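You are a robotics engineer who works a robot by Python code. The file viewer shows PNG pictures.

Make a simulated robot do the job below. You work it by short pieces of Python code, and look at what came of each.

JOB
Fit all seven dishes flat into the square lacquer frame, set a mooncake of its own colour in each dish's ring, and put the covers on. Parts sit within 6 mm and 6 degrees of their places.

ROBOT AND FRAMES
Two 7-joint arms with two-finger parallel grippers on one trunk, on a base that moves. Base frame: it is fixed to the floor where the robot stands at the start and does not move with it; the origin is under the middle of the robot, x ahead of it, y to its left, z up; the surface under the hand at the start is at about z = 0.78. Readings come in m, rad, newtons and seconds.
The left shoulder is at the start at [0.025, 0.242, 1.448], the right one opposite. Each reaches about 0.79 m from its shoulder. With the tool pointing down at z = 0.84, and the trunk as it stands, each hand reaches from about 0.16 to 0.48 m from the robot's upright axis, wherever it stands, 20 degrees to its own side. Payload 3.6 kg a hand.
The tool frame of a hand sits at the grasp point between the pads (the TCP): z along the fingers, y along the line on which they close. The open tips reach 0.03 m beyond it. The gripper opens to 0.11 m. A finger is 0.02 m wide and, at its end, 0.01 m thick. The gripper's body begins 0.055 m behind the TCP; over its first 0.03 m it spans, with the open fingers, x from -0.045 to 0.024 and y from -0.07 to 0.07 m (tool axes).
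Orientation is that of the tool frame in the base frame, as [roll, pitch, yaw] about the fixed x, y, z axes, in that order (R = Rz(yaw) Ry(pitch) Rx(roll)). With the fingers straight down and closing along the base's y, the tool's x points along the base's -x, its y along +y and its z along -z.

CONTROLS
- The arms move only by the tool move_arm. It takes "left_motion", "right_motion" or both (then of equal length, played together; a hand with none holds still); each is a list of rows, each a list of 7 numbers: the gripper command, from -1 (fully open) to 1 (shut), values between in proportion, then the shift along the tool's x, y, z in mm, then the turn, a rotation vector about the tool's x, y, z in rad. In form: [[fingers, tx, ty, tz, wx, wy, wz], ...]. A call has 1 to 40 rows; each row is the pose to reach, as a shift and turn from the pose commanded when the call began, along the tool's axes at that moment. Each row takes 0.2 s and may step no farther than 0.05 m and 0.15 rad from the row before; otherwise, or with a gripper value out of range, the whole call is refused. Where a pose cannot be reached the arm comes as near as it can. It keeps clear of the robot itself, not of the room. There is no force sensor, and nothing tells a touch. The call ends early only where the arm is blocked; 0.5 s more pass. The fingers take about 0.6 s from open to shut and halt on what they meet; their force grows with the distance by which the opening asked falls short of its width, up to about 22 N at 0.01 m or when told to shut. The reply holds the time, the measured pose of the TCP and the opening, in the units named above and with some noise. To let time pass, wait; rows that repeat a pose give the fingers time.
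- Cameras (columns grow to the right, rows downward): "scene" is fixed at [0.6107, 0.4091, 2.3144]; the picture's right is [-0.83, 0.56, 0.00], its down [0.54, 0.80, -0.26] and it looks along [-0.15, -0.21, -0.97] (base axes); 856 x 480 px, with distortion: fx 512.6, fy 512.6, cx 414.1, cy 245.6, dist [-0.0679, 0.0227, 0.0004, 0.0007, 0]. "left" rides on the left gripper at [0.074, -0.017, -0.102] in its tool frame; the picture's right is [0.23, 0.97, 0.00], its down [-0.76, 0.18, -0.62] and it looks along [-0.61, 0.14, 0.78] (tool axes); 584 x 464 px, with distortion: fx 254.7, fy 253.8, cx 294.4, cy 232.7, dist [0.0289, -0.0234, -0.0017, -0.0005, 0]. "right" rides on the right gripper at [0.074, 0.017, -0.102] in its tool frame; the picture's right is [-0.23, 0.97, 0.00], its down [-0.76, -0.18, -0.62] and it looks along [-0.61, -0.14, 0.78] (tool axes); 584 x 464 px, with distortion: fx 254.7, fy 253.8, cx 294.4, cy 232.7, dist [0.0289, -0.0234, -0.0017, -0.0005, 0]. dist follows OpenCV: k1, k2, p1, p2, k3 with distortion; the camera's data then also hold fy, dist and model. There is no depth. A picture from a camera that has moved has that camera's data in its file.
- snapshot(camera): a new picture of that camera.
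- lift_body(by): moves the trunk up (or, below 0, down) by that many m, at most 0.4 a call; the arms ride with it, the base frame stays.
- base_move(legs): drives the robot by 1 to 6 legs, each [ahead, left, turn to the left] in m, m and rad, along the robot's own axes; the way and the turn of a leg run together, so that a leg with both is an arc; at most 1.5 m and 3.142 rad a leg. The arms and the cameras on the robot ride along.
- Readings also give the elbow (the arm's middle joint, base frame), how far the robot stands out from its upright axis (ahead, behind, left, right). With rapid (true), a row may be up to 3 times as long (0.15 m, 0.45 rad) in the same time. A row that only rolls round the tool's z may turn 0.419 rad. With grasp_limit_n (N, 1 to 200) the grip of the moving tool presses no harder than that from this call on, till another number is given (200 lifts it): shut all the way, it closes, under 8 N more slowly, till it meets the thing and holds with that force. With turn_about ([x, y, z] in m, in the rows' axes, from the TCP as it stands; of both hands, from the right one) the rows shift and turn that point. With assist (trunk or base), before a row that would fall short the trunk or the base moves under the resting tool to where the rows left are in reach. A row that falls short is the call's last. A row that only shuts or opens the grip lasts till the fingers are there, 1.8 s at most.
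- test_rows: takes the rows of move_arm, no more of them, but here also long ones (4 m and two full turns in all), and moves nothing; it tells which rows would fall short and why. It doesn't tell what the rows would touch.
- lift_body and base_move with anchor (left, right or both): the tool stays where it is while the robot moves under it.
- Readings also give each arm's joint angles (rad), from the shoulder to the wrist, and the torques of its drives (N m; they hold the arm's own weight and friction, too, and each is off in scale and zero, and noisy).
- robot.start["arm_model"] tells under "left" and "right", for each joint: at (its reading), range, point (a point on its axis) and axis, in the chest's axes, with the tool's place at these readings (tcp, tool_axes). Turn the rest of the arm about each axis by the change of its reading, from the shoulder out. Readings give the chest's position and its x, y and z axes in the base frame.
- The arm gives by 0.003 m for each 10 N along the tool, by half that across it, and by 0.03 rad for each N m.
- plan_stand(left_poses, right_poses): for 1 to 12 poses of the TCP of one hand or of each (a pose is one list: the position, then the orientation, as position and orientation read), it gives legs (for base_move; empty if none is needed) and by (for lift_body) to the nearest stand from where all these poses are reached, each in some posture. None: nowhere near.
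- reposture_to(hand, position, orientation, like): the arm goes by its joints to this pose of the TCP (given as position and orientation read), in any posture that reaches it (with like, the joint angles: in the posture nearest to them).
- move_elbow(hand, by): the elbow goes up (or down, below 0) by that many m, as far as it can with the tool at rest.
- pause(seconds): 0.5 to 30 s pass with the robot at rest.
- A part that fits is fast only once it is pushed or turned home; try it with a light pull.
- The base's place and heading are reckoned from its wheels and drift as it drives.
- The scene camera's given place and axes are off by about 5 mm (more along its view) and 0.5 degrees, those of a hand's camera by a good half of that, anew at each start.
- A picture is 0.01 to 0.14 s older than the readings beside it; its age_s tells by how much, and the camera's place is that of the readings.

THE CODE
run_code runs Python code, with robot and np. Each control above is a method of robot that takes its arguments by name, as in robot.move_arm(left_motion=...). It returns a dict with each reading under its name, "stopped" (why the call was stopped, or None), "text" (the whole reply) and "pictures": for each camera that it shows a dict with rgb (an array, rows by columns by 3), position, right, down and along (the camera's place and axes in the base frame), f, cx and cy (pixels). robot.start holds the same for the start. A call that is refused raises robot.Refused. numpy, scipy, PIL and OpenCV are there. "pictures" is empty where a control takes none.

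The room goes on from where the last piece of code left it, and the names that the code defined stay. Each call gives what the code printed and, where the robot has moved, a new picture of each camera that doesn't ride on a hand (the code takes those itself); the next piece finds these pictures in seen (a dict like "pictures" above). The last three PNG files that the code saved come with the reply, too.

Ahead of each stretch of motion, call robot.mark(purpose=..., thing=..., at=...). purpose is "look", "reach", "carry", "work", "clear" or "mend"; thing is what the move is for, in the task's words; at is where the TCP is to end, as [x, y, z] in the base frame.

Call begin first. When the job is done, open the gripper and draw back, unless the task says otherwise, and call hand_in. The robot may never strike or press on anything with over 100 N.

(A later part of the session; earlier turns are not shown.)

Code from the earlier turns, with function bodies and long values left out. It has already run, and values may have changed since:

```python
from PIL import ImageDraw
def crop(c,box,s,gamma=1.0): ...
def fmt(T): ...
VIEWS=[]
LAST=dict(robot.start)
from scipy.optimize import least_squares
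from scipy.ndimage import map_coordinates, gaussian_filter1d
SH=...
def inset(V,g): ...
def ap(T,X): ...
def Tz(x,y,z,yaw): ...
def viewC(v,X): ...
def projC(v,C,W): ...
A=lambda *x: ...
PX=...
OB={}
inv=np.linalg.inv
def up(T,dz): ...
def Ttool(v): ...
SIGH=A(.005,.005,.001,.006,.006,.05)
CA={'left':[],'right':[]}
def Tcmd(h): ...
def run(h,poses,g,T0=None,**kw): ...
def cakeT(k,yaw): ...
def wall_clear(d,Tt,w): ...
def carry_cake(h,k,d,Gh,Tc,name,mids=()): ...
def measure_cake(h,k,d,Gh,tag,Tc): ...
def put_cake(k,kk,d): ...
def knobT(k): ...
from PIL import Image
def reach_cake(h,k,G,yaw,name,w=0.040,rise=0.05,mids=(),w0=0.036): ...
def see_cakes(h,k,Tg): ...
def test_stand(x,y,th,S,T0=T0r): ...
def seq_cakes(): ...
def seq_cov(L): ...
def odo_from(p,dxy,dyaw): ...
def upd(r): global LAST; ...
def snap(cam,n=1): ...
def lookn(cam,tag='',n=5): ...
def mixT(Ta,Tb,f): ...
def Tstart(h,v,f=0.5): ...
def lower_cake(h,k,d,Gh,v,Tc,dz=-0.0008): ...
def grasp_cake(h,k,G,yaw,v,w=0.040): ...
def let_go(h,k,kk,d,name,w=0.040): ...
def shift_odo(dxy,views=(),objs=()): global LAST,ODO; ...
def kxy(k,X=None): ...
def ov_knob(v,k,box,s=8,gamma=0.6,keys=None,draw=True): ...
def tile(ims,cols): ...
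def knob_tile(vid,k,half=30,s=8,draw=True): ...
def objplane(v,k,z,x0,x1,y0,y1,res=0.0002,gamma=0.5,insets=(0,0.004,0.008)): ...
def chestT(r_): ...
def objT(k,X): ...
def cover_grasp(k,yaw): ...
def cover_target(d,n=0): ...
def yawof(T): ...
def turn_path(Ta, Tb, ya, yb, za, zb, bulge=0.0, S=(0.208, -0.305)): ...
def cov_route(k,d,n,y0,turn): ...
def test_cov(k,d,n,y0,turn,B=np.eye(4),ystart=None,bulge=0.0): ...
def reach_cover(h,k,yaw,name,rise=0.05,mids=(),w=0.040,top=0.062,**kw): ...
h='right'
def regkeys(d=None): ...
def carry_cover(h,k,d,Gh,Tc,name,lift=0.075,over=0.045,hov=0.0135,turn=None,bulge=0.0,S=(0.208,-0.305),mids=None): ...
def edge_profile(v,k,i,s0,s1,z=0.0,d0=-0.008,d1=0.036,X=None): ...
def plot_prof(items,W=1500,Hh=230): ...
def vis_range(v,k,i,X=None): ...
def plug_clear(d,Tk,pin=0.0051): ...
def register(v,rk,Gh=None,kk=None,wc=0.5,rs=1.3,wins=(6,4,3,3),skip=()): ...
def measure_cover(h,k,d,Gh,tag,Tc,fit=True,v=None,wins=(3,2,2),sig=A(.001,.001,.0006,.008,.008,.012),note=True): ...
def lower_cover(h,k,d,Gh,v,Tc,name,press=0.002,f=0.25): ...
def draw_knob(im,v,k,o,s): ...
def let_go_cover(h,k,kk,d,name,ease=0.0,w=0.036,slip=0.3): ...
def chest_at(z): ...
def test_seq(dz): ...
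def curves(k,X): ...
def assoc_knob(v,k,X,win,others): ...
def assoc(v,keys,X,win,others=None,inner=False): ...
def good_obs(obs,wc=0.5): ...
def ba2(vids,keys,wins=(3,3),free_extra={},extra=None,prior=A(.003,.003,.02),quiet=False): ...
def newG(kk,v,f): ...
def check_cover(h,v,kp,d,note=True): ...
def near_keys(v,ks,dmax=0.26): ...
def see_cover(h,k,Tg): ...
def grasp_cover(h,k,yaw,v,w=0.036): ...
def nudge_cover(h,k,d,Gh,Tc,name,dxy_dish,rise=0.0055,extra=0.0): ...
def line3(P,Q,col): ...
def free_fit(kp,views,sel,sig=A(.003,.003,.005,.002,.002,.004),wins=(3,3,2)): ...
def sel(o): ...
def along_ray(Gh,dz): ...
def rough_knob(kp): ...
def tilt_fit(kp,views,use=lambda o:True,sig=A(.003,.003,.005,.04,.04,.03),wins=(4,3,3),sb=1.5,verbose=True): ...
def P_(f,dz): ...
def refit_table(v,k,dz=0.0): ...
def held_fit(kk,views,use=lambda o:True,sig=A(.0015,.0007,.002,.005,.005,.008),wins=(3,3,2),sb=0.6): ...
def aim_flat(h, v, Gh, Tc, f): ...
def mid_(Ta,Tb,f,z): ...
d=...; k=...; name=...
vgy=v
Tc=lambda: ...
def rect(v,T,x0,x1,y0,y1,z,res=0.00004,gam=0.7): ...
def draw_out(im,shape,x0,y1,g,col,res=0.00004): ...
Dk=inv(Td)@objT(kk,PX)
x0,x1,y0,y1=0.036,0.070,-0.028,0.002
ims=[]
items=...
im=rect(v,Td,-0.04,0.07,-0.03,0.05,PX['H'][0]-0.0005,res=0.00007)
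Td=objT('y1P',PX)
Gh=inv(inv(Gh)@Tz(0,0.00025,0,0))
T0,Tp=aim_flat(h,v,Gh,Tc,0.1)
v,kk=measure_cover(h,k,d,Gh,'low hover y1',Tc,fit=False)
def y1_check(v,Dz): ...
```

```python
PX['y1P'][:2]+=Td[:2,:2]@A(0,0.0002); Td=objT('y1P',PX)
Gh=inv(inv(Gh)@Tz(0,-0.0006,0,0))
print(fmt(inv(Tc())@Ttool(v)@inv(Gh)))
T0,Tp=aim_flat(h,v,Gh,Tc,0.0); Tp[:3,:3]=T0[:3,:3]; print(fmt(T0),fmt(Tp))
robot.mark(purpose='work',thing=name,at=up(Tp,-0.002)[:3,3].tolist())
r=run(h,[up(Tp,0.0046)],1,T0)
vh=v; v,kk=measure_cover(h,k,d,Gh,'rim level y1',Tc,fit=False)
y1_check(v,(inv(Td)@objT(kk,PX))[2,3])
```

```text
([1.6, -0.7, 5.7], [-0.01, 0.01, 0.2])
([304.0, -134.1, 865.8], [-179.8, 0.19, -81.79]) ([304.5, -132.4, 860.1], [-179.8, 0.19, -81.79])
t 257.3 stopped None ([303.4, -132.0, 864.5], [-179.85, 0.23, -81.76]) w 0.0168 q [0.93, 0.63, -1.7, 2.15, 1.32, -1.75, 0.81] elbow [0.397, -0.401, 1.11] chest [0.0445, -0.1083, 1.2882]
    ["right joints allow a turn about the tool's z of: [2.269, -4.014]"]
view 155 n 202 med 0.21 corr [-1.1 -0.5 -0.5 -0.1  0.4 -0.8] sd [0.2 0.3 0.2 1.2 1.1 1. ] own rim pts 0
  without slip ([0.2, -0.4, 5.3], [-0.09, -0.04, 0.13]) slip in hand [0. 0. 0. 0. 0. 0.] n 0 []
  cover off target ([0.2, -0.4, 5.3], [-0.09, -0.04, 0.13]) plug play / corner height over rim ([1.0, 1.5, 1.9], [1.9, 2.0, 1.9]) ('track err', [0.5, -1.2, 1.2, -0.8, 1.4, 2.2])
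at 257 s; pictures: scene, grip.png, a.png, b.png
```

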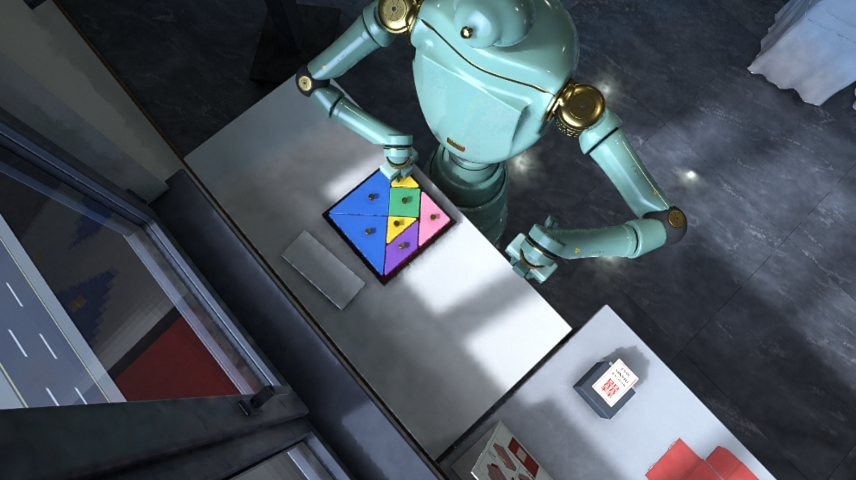

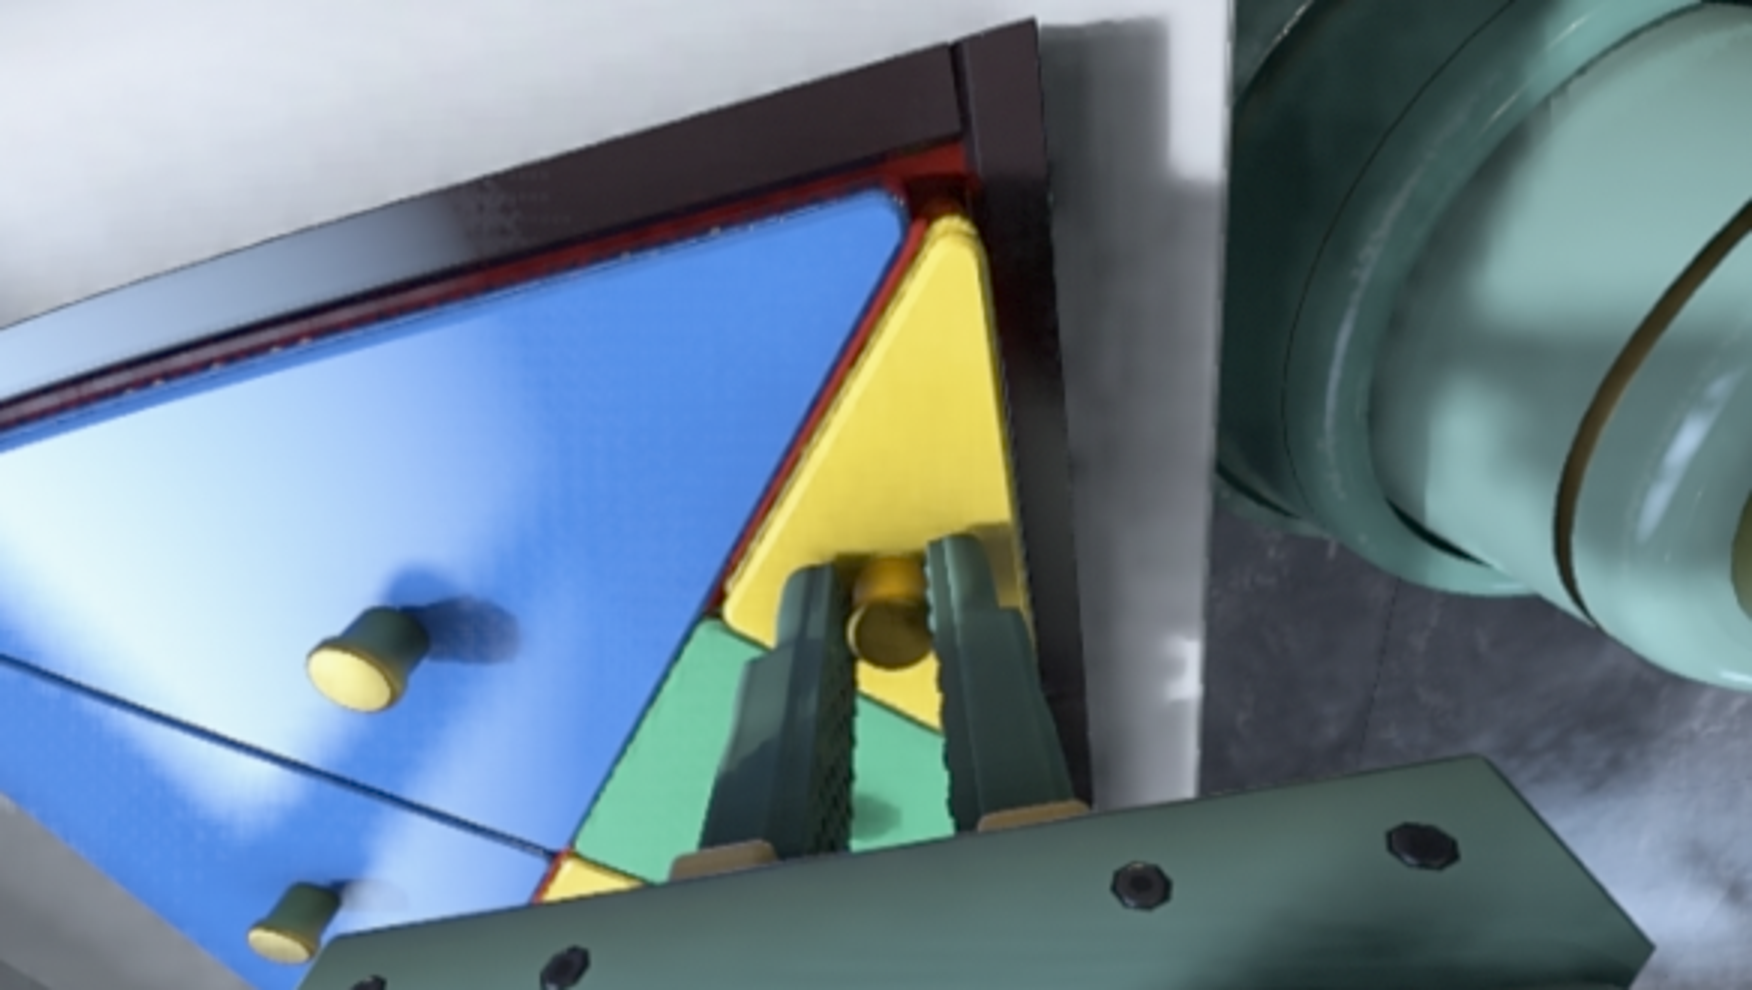

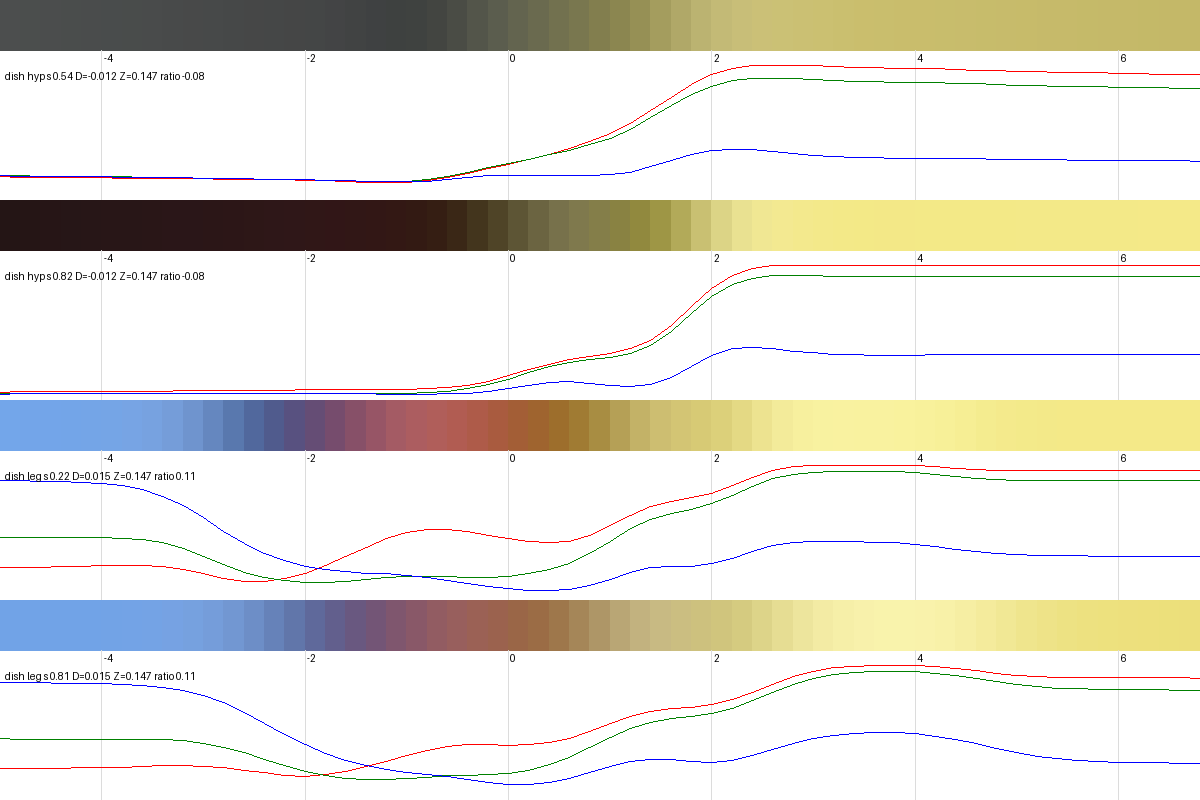

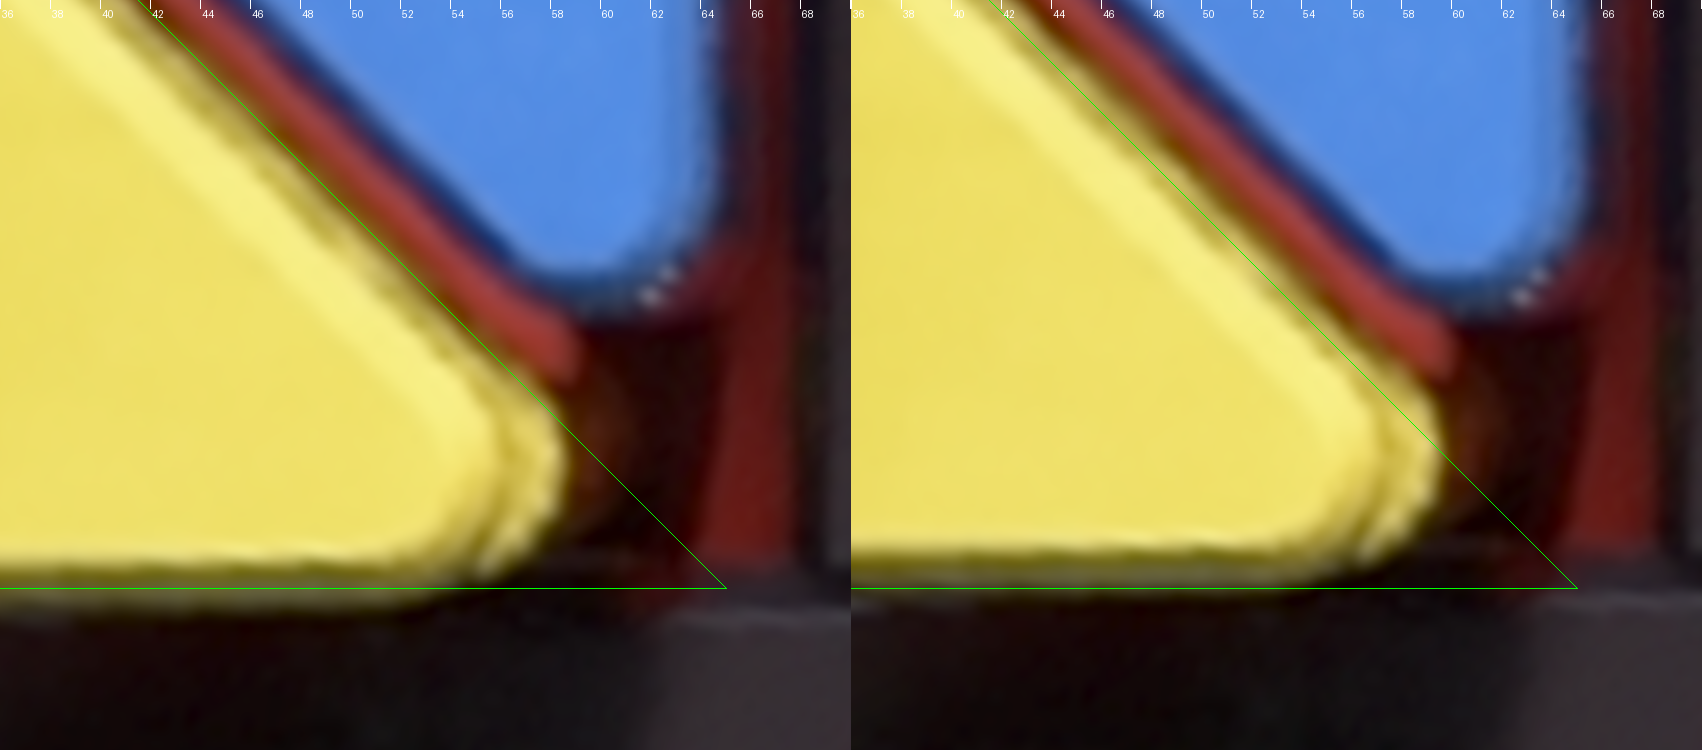

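```python
T0,Tp=aim_flat(h,v,Gh,Tc,0.0); Tp[:3,:3]=T0[:3,:3]; print(fmt(T0),fmt(Tp))
robot.mark(purpose='work',thing=name,at=up(Tp,-0.002)[:3,3].tolist())
q0=np.array(LAST[h+'_joint torques'])
r=run(h,[up(Tp,0.003),up(Tp,0.0003),up(Tp,-0.002)],1,T0); CA[h].pop(); print((np.array(r[h+'_joint torques'])-q0).round(2))
vh=v; v,kk=measure_cover(h,k,d,Gh,'down y1',Tc,fit=False,note=False)
y1_check(v,(inv(Td)@objT(kk,PX))[2,3])
tile([crop(vh,(220,50,370,280),6,0.7),crop(v,(220,50,370,280),6,0.7)],2).save('a.png')
```

```text
([304.2, -132.6, 865.4], [-179.89, 0.14, -81.86]) ([304.6, -132.4, 860.1], [-179.89, 0.14, -81.86])
t 258.2 stopped None ([304.4, -131.3, 860.5], [-179.74, 0.23, -81.76]) w 0.0168 q [0.93, 0.63, -1.7, 2.14, 1.3, -1.74, 0.8] elbow [0.395, -0.404, 1.106] chest [0.0441, -0.1087, 1.2884]
    ["right joints allow a turn about the tool's z of: [2.269, -4.014]"]
[-3.29  0.01 -2.42 -1.29  0.22  0.37  0.01]
view 156 n 206 med 0.24 corr [-2.5 -0.8 -0.2  0.2  0.9 -1. ] sd [0.2 0.3 0.2 1.2 1.1 1. ] own rim pts 0
  without slip ([0.4, 0.5, 0.9], [0.13, -0.04, 0.13]) slip in hand [0. 0. 0. 0. 0. 0.] n 0 []
  cover off target ([0.4, 0.5, 0.9], [0.13, -0.04, 0.13]) plug play / corner height over rim ([1.9, 0.7, 1.4], [-2.6, -2.5, -2.4]) ('track err', [0.9, -1.6, 4.0, -0.4, -2.5, 2.1])
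at 258 s; pictures: scene, grip.png, b.png, a.png
```

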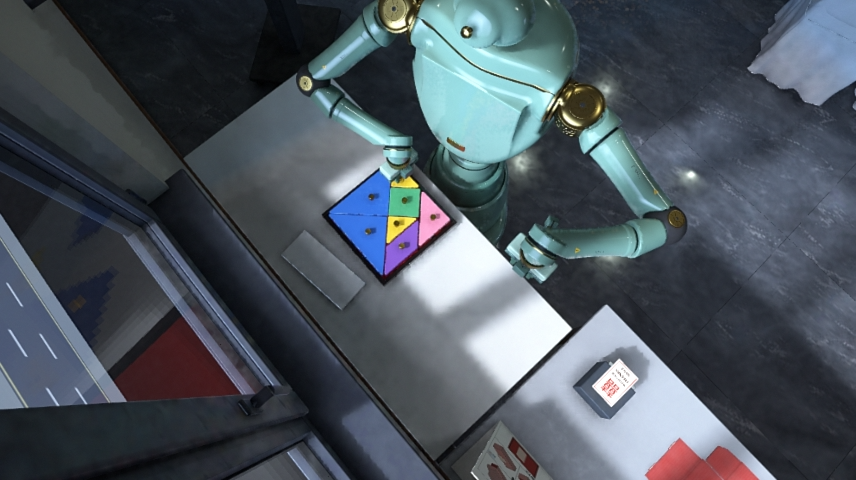

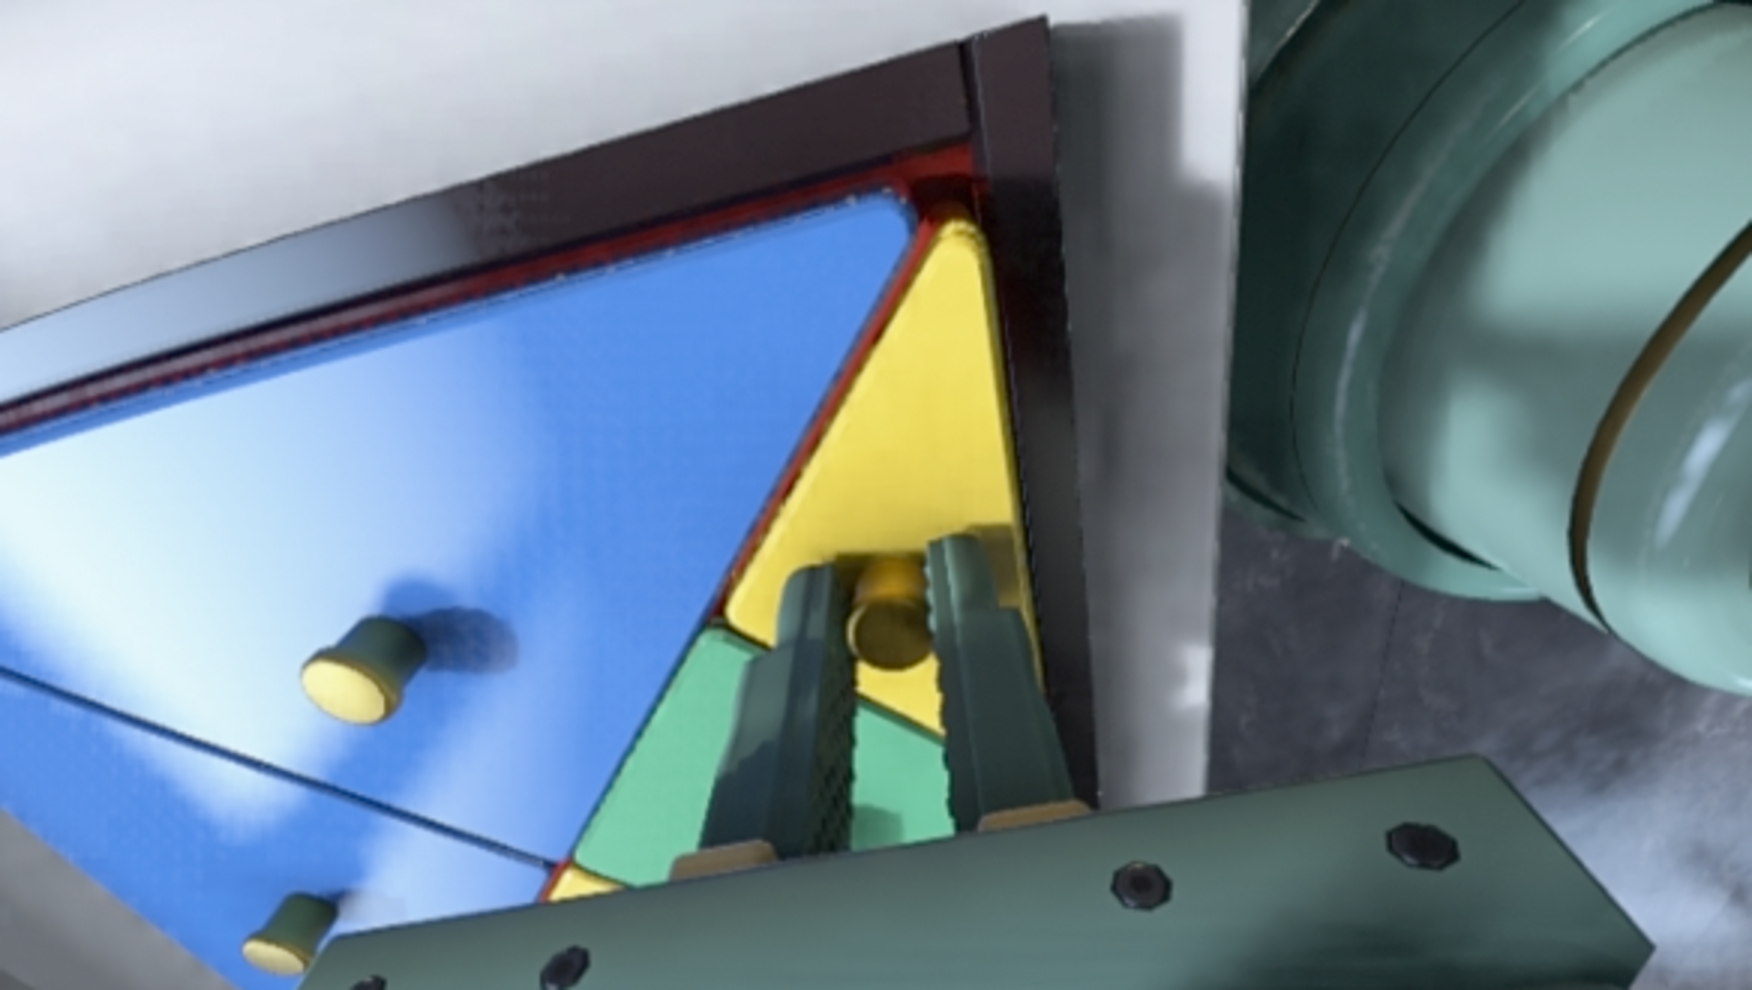

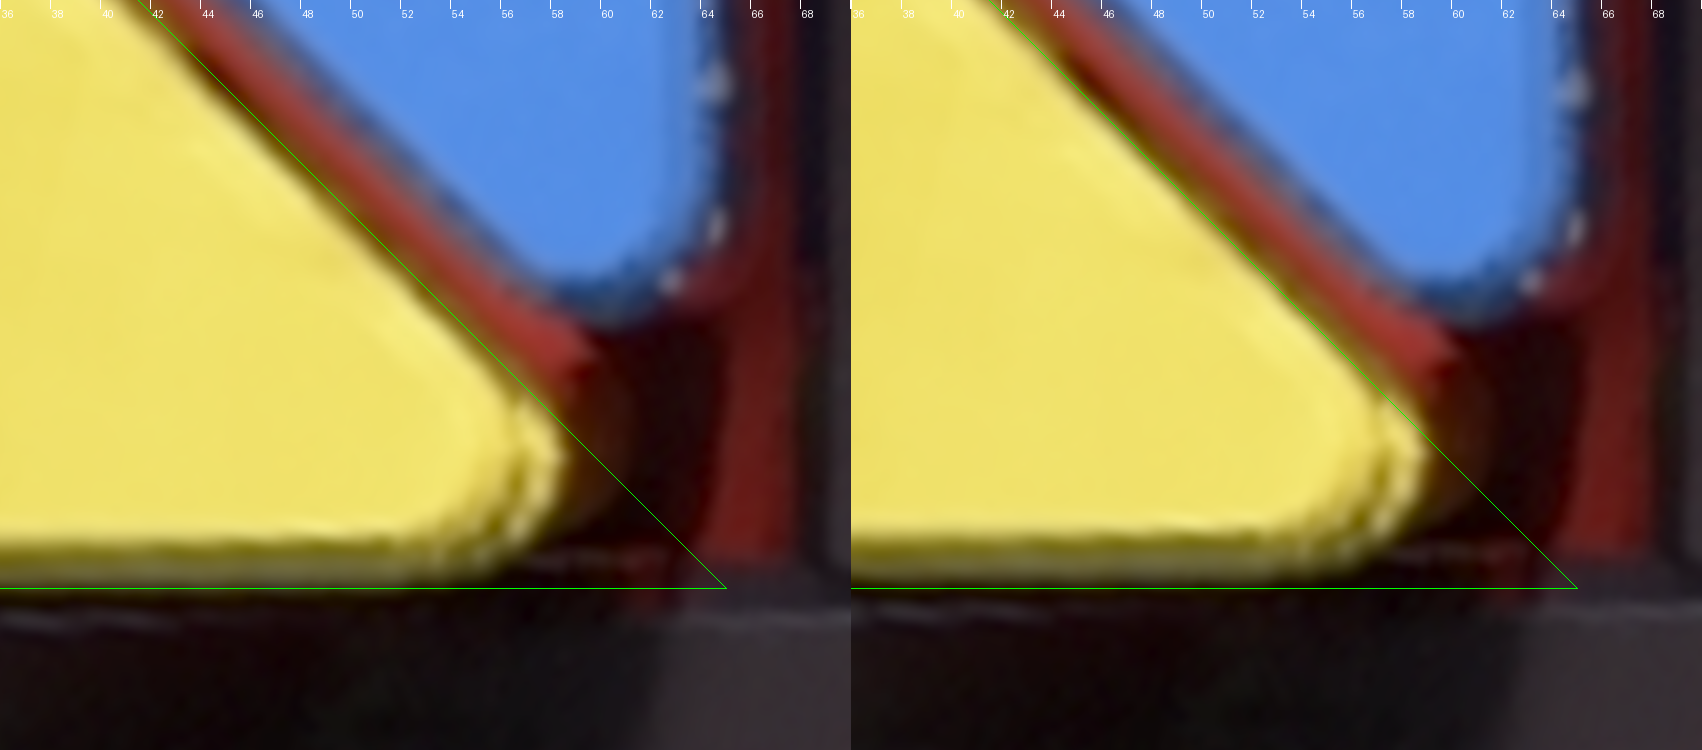

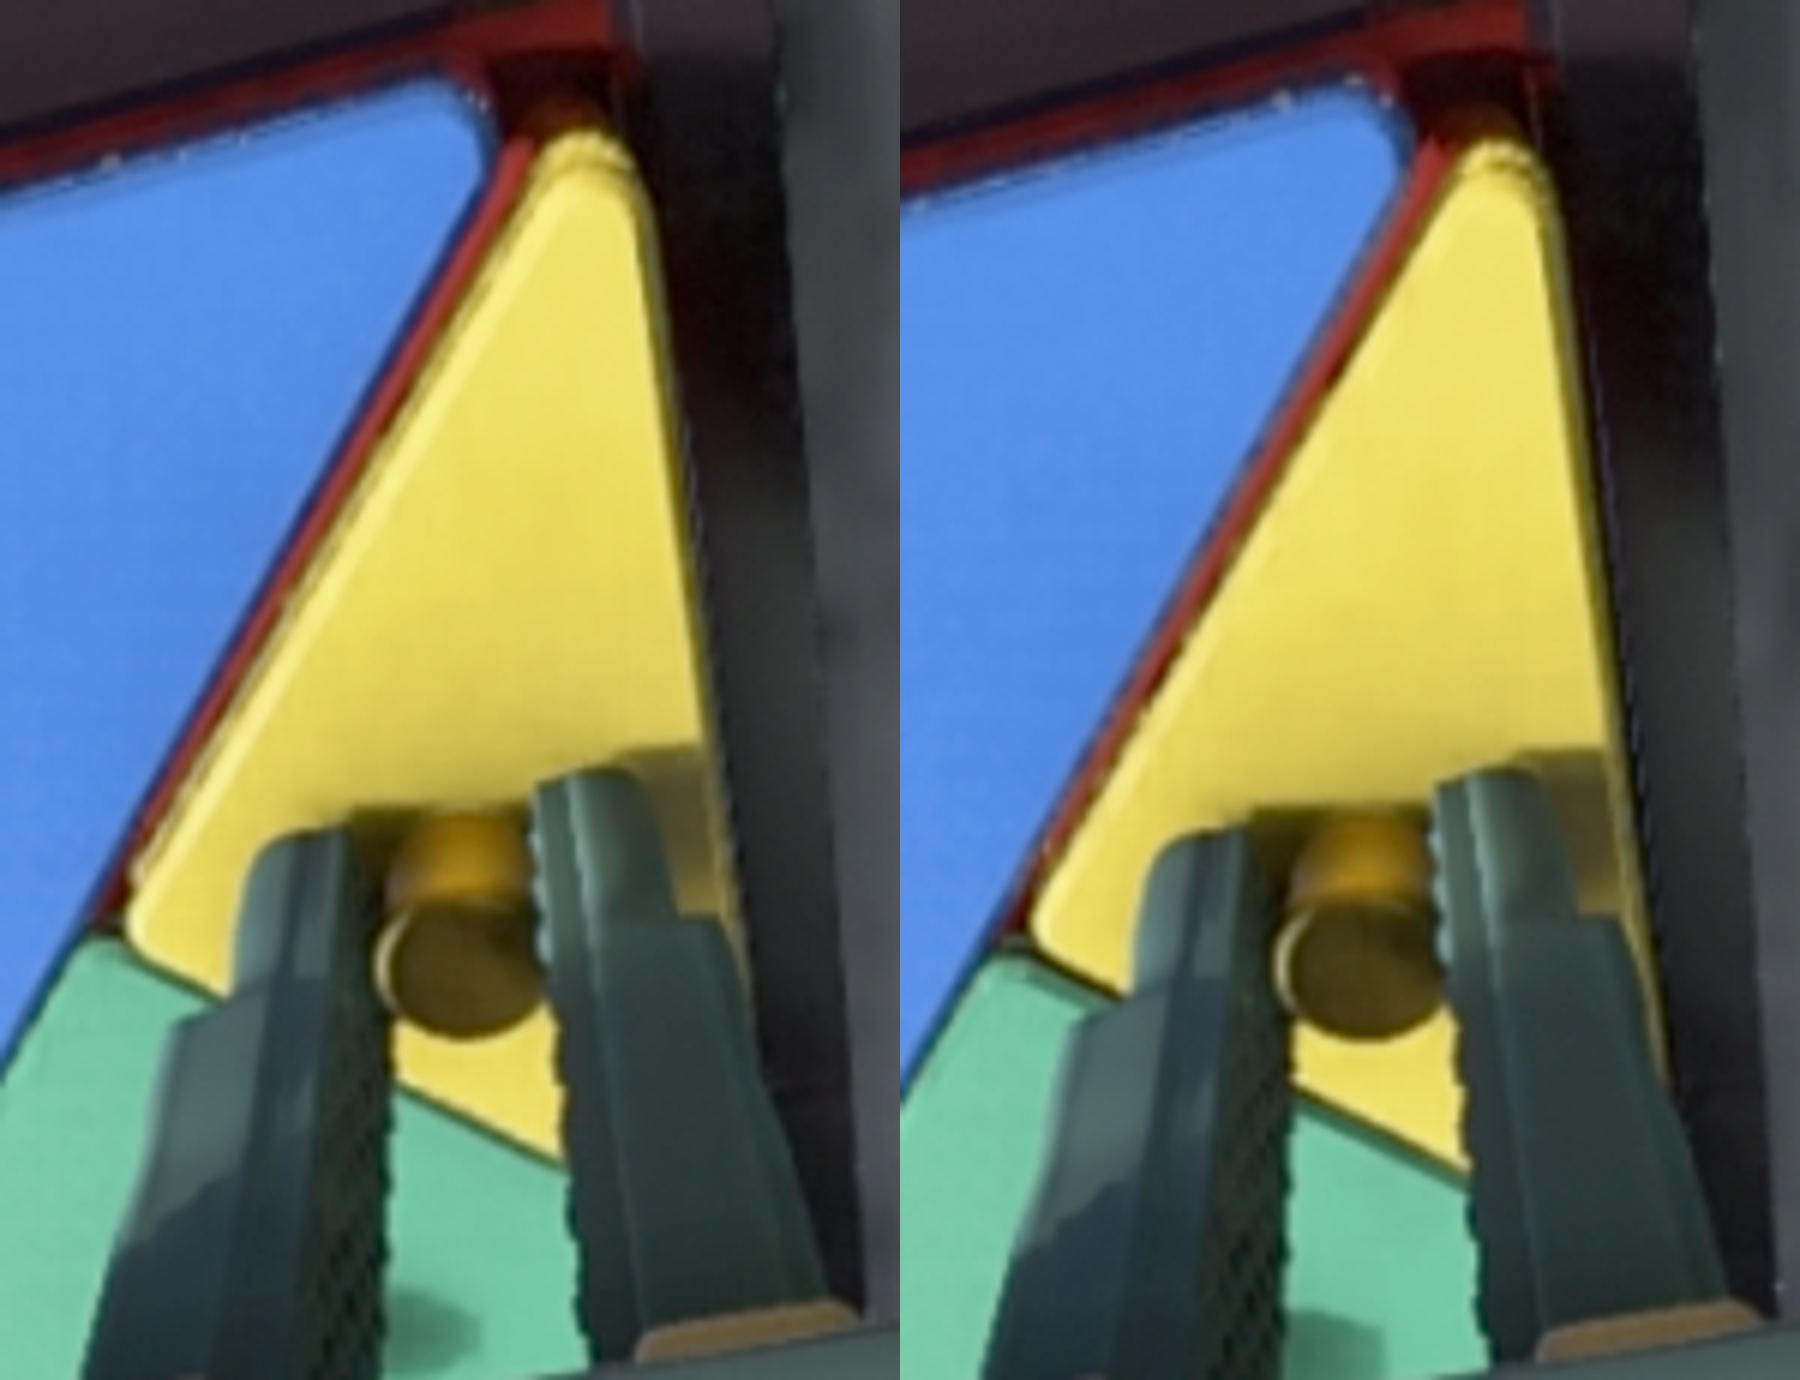

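```python
def edge_pos(w,Tk,shape,i,s0,s1,z=0.0065,d0=-0.004,d1=0.005,ch=None):
    OB['_tmp']=dict(OB[k],base='air',T0=Tk,sig=SIGH); PX['_tmp']=np.zeros(6)
    ds,pr,D,Z=edge_profile(w,'_tmp',i,s0,s1,z=z,d0=d0,d1=d1); g=pr[:,0]; gr=np.gradient(gaussian_filter1d(g,1.0)); j=gr.argmax(); m=slice(max(j-4,0),j+5)
    return (ds[m]*gr[m]).sum()/gr[m].sum(),D/Z,(ds,pr,D,Z)
segs=[(0,0.2,0.3),(0,0.6,0.68),(0,0.78,0.86),(1,0.16,0.28),(1,0.45,0.57),(1,0.75,0.87),(2,0.08,0.16),(2,0.46,0.53),(2,0.56,0.63)]
V_,N_=inset(SH[OB[k]['shape']]*PX['a'][0],0); rows_=[]; items=[]
def seg_shift(wa,wb):
    out=[]
    for i,s0,s1 in segs:
        a_=edge_pos(wa,Ttool(wa)@inv(Gh),None,i,s0,s1); b_=edge_pos(wb,Ttool(wb)@inv(Gh),None,i,s0,s1)
        P=V_[i]+(V_[(i+1)%3]-V_[i])*(s0+s1)/2; out.append((i,P,a_[1],a_[0]-b_[0])); print(i,(P*1000).round(),'ratio %.2f'%a_[1],'before %.2f after %.2f outward %.2f'%(a_[0]*1000,b_[0]*1000,(a_[0]-b_[0])*1000))
    return out
out=seg_shift(vh,v)
c0=np.r_[kxy(k),0.022]
def pred(x):
    o=[]
    for i,P,ra,dlt in out:
        dP=np.cross(x[:3],np.r_[P,0.0065]-c0)+x[3:]; o.append((dP[:2]@N_[i]-ra*dP[2]-dlt)/0.00015)
    return np.r_[o,x[:3]/A(.04,.04,.02),x[3:]/0.0002]
s_=least_squares(pred,np.zeros(6),x_scale=A(.01,.01,.01,.001,.001,.001),loss='soft_l1'); print((s_.x*[57.3,57.3,57.3,1000,1000,1000]).round(2),s_.fun.round(1))
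print('corner rise',[round(float((np.cross(s_.x[:3],np.r_[p,0.0065]-c0)+s_.x[3:])[2]*1000),1) for p in inset(V_,0.005)[0]])
```

```text
0 [-33. -22.] ratio -0.09 before 0.72 after 0.10 outward 0.62
0 [ 19. -22.] ratio -0.09 before 2.53 after 2.11 outward 0.42
0 [ 43. -22.] ratio -0.09 before 2.62 after 2.34 outward 0.28
1 [52. -8.] ratio 0.11 before 0.20 after 1.53 outward -1.33
1 [33. 12.] ratio 0.11 before 1.16 after 1.60 outward -0.44
1 [13. 32.] ratio 0.11 before 1.35 after 1.66 outward -0.31
2 [-8. 36.] ratio -0.68 before -0.82 after -0.44 outward -0.39
2 [-33.  11.] ratio -0.68 before -0.58 after -1.22 outward 0.64
2 [-40.   5.] ratio -0.68 before -0.77 after -1.43 outward 0.66
[-1.45  1.46 -0.04 -0.02  0.    0.02] [-0.8  0.   0.7  5.5 -0.2 -1.   0.1 -0.8  0.6 -0.6  0.6 -0.  -0.1  0.
  0.1]
corner rise [2.0, -0.8, -0.8]
at 258 s; pictures: none, as the robot has not moved
```

```python
T0=Tcmd(h); sh=Td[:3,:3]@A(0.0010,0.0001,0)
def P_(f,dz): T=up(T0,dz); T[:3,3]+=f*sh; return T
robot.mark(purpose='mend',thing=name,at=P_(1,0)[:3,3].tolist())
r=run(h,[P_(0.5,0.002),P_(1,0.0028),P_(1,0.0018),P_(1,-0.0003)],1,T0); CA[h].pop(); print((np.array(r[h+'_joint torques'])-q0).round(2))
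vd=v; v,kk=measure_cover(h,k,d,Gh,'nudged y1',Tc,fit=False,note=False)
segs=[s for s in segs if s!=(1,0.16,0.28)]
out=seg_shift(vh,v)
s_=least_squares(pred,np.zeros(6),x_scale=A(.01,.01,.01,.001,.001,.001),loss='soft_l1'); print((s_.x*[57.3,57.3,57.3,1000,1000,1000]).round(2),s_.fun.round(1))
print('corner rise',[round(float((np.cross(s_.x[:3],np.r_[p,0.0065]-c0)+s_.x[3:])[2]*1000),1) for p in inset(V_,0.005)[0]])
y1_check(v,(inv(Td)@objT(kk,PX))[2,3])
tile([crop(vd,(220,50,370,280),6,0.7),crop(v,(220,50,370,280),6,0.7)],2).save('a.png')
```

```text
t 259.2 stopped None ([304.0, -130.6, 858.7], [-179.62, 0.29, -81.7]) w 0.0168 q [0.92, 0.64, -1.71, 2.14, 1.3, -1.73, 0.79] elbow [0.398, -0.403, 1.106] chest [0.044, -0.1082, 1.2883]
    ["right joints allow a turn about the tool's z of: [2.269, -4.014]"]
[-1.48  1.33 -1.01 -2.05 -0.04  0.03 -0.07]
view 157 n 209 med 0.24 corr [-2.2 -1.2  0.1  0.3  0.3 -0.7] sd [0.2 0.3 0.2 1.2 1.1 1. ] own rim pts 0
  without slip ([1.2, 0.1, -0.2], [0.2, 0.06, 0.18]) slip in hand [0. 0. 0. 0. 0. 0.] n 0 []
  cover off target ([1.2, 0.1, -0.2], [0.2, 0.06, 0.18]) plug play / corner height over rim ([1.5, 0.4, 2.2], [-3.6, -3.7, -3.5]) ('track err', [0.4, -1.6, 3.3, 1.4, -3.5, 3.0])
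0 [-33. -22.] ratio -0.09 before 0.72 after 0.45 outward 0.27
0 [ 19. -22.] ratio -0.09 before 2.53 after 2.54 outward -0.01
0 [ 43. -22.] ratio -0.09 before 2.62 after 2.75 outward -0.13
1 [33. 12.] ratio 0.11 before 1.16 after 1.15 outward 0.01
1 [13. 32.] ratio 0.11 before 1.35 after 1.35 outward -0.01
2 [-8. 36.] ratio -0.68 before -0.82 after -1.06 outward 0.24
2 [-33.  11.] ratio -0.68 before -0.58 after -0.63 outward 0.05
2 [-40.   5.] ratio -0.68 before -0.77 after -0.65 outward -0.13
[ 0.19  0.08  0.27  0.01 -0.1   0.07] [-0.4 -0.2 -0.2  0.2 -0.7 -0.4 -0.4  0.4  0.1  0.   0.2  0.  -0.5  0.4]
corner rise [0.1, -0.1, 0.2]
at 259 s; pictures: scene, grip.png, b.png, a.png
```

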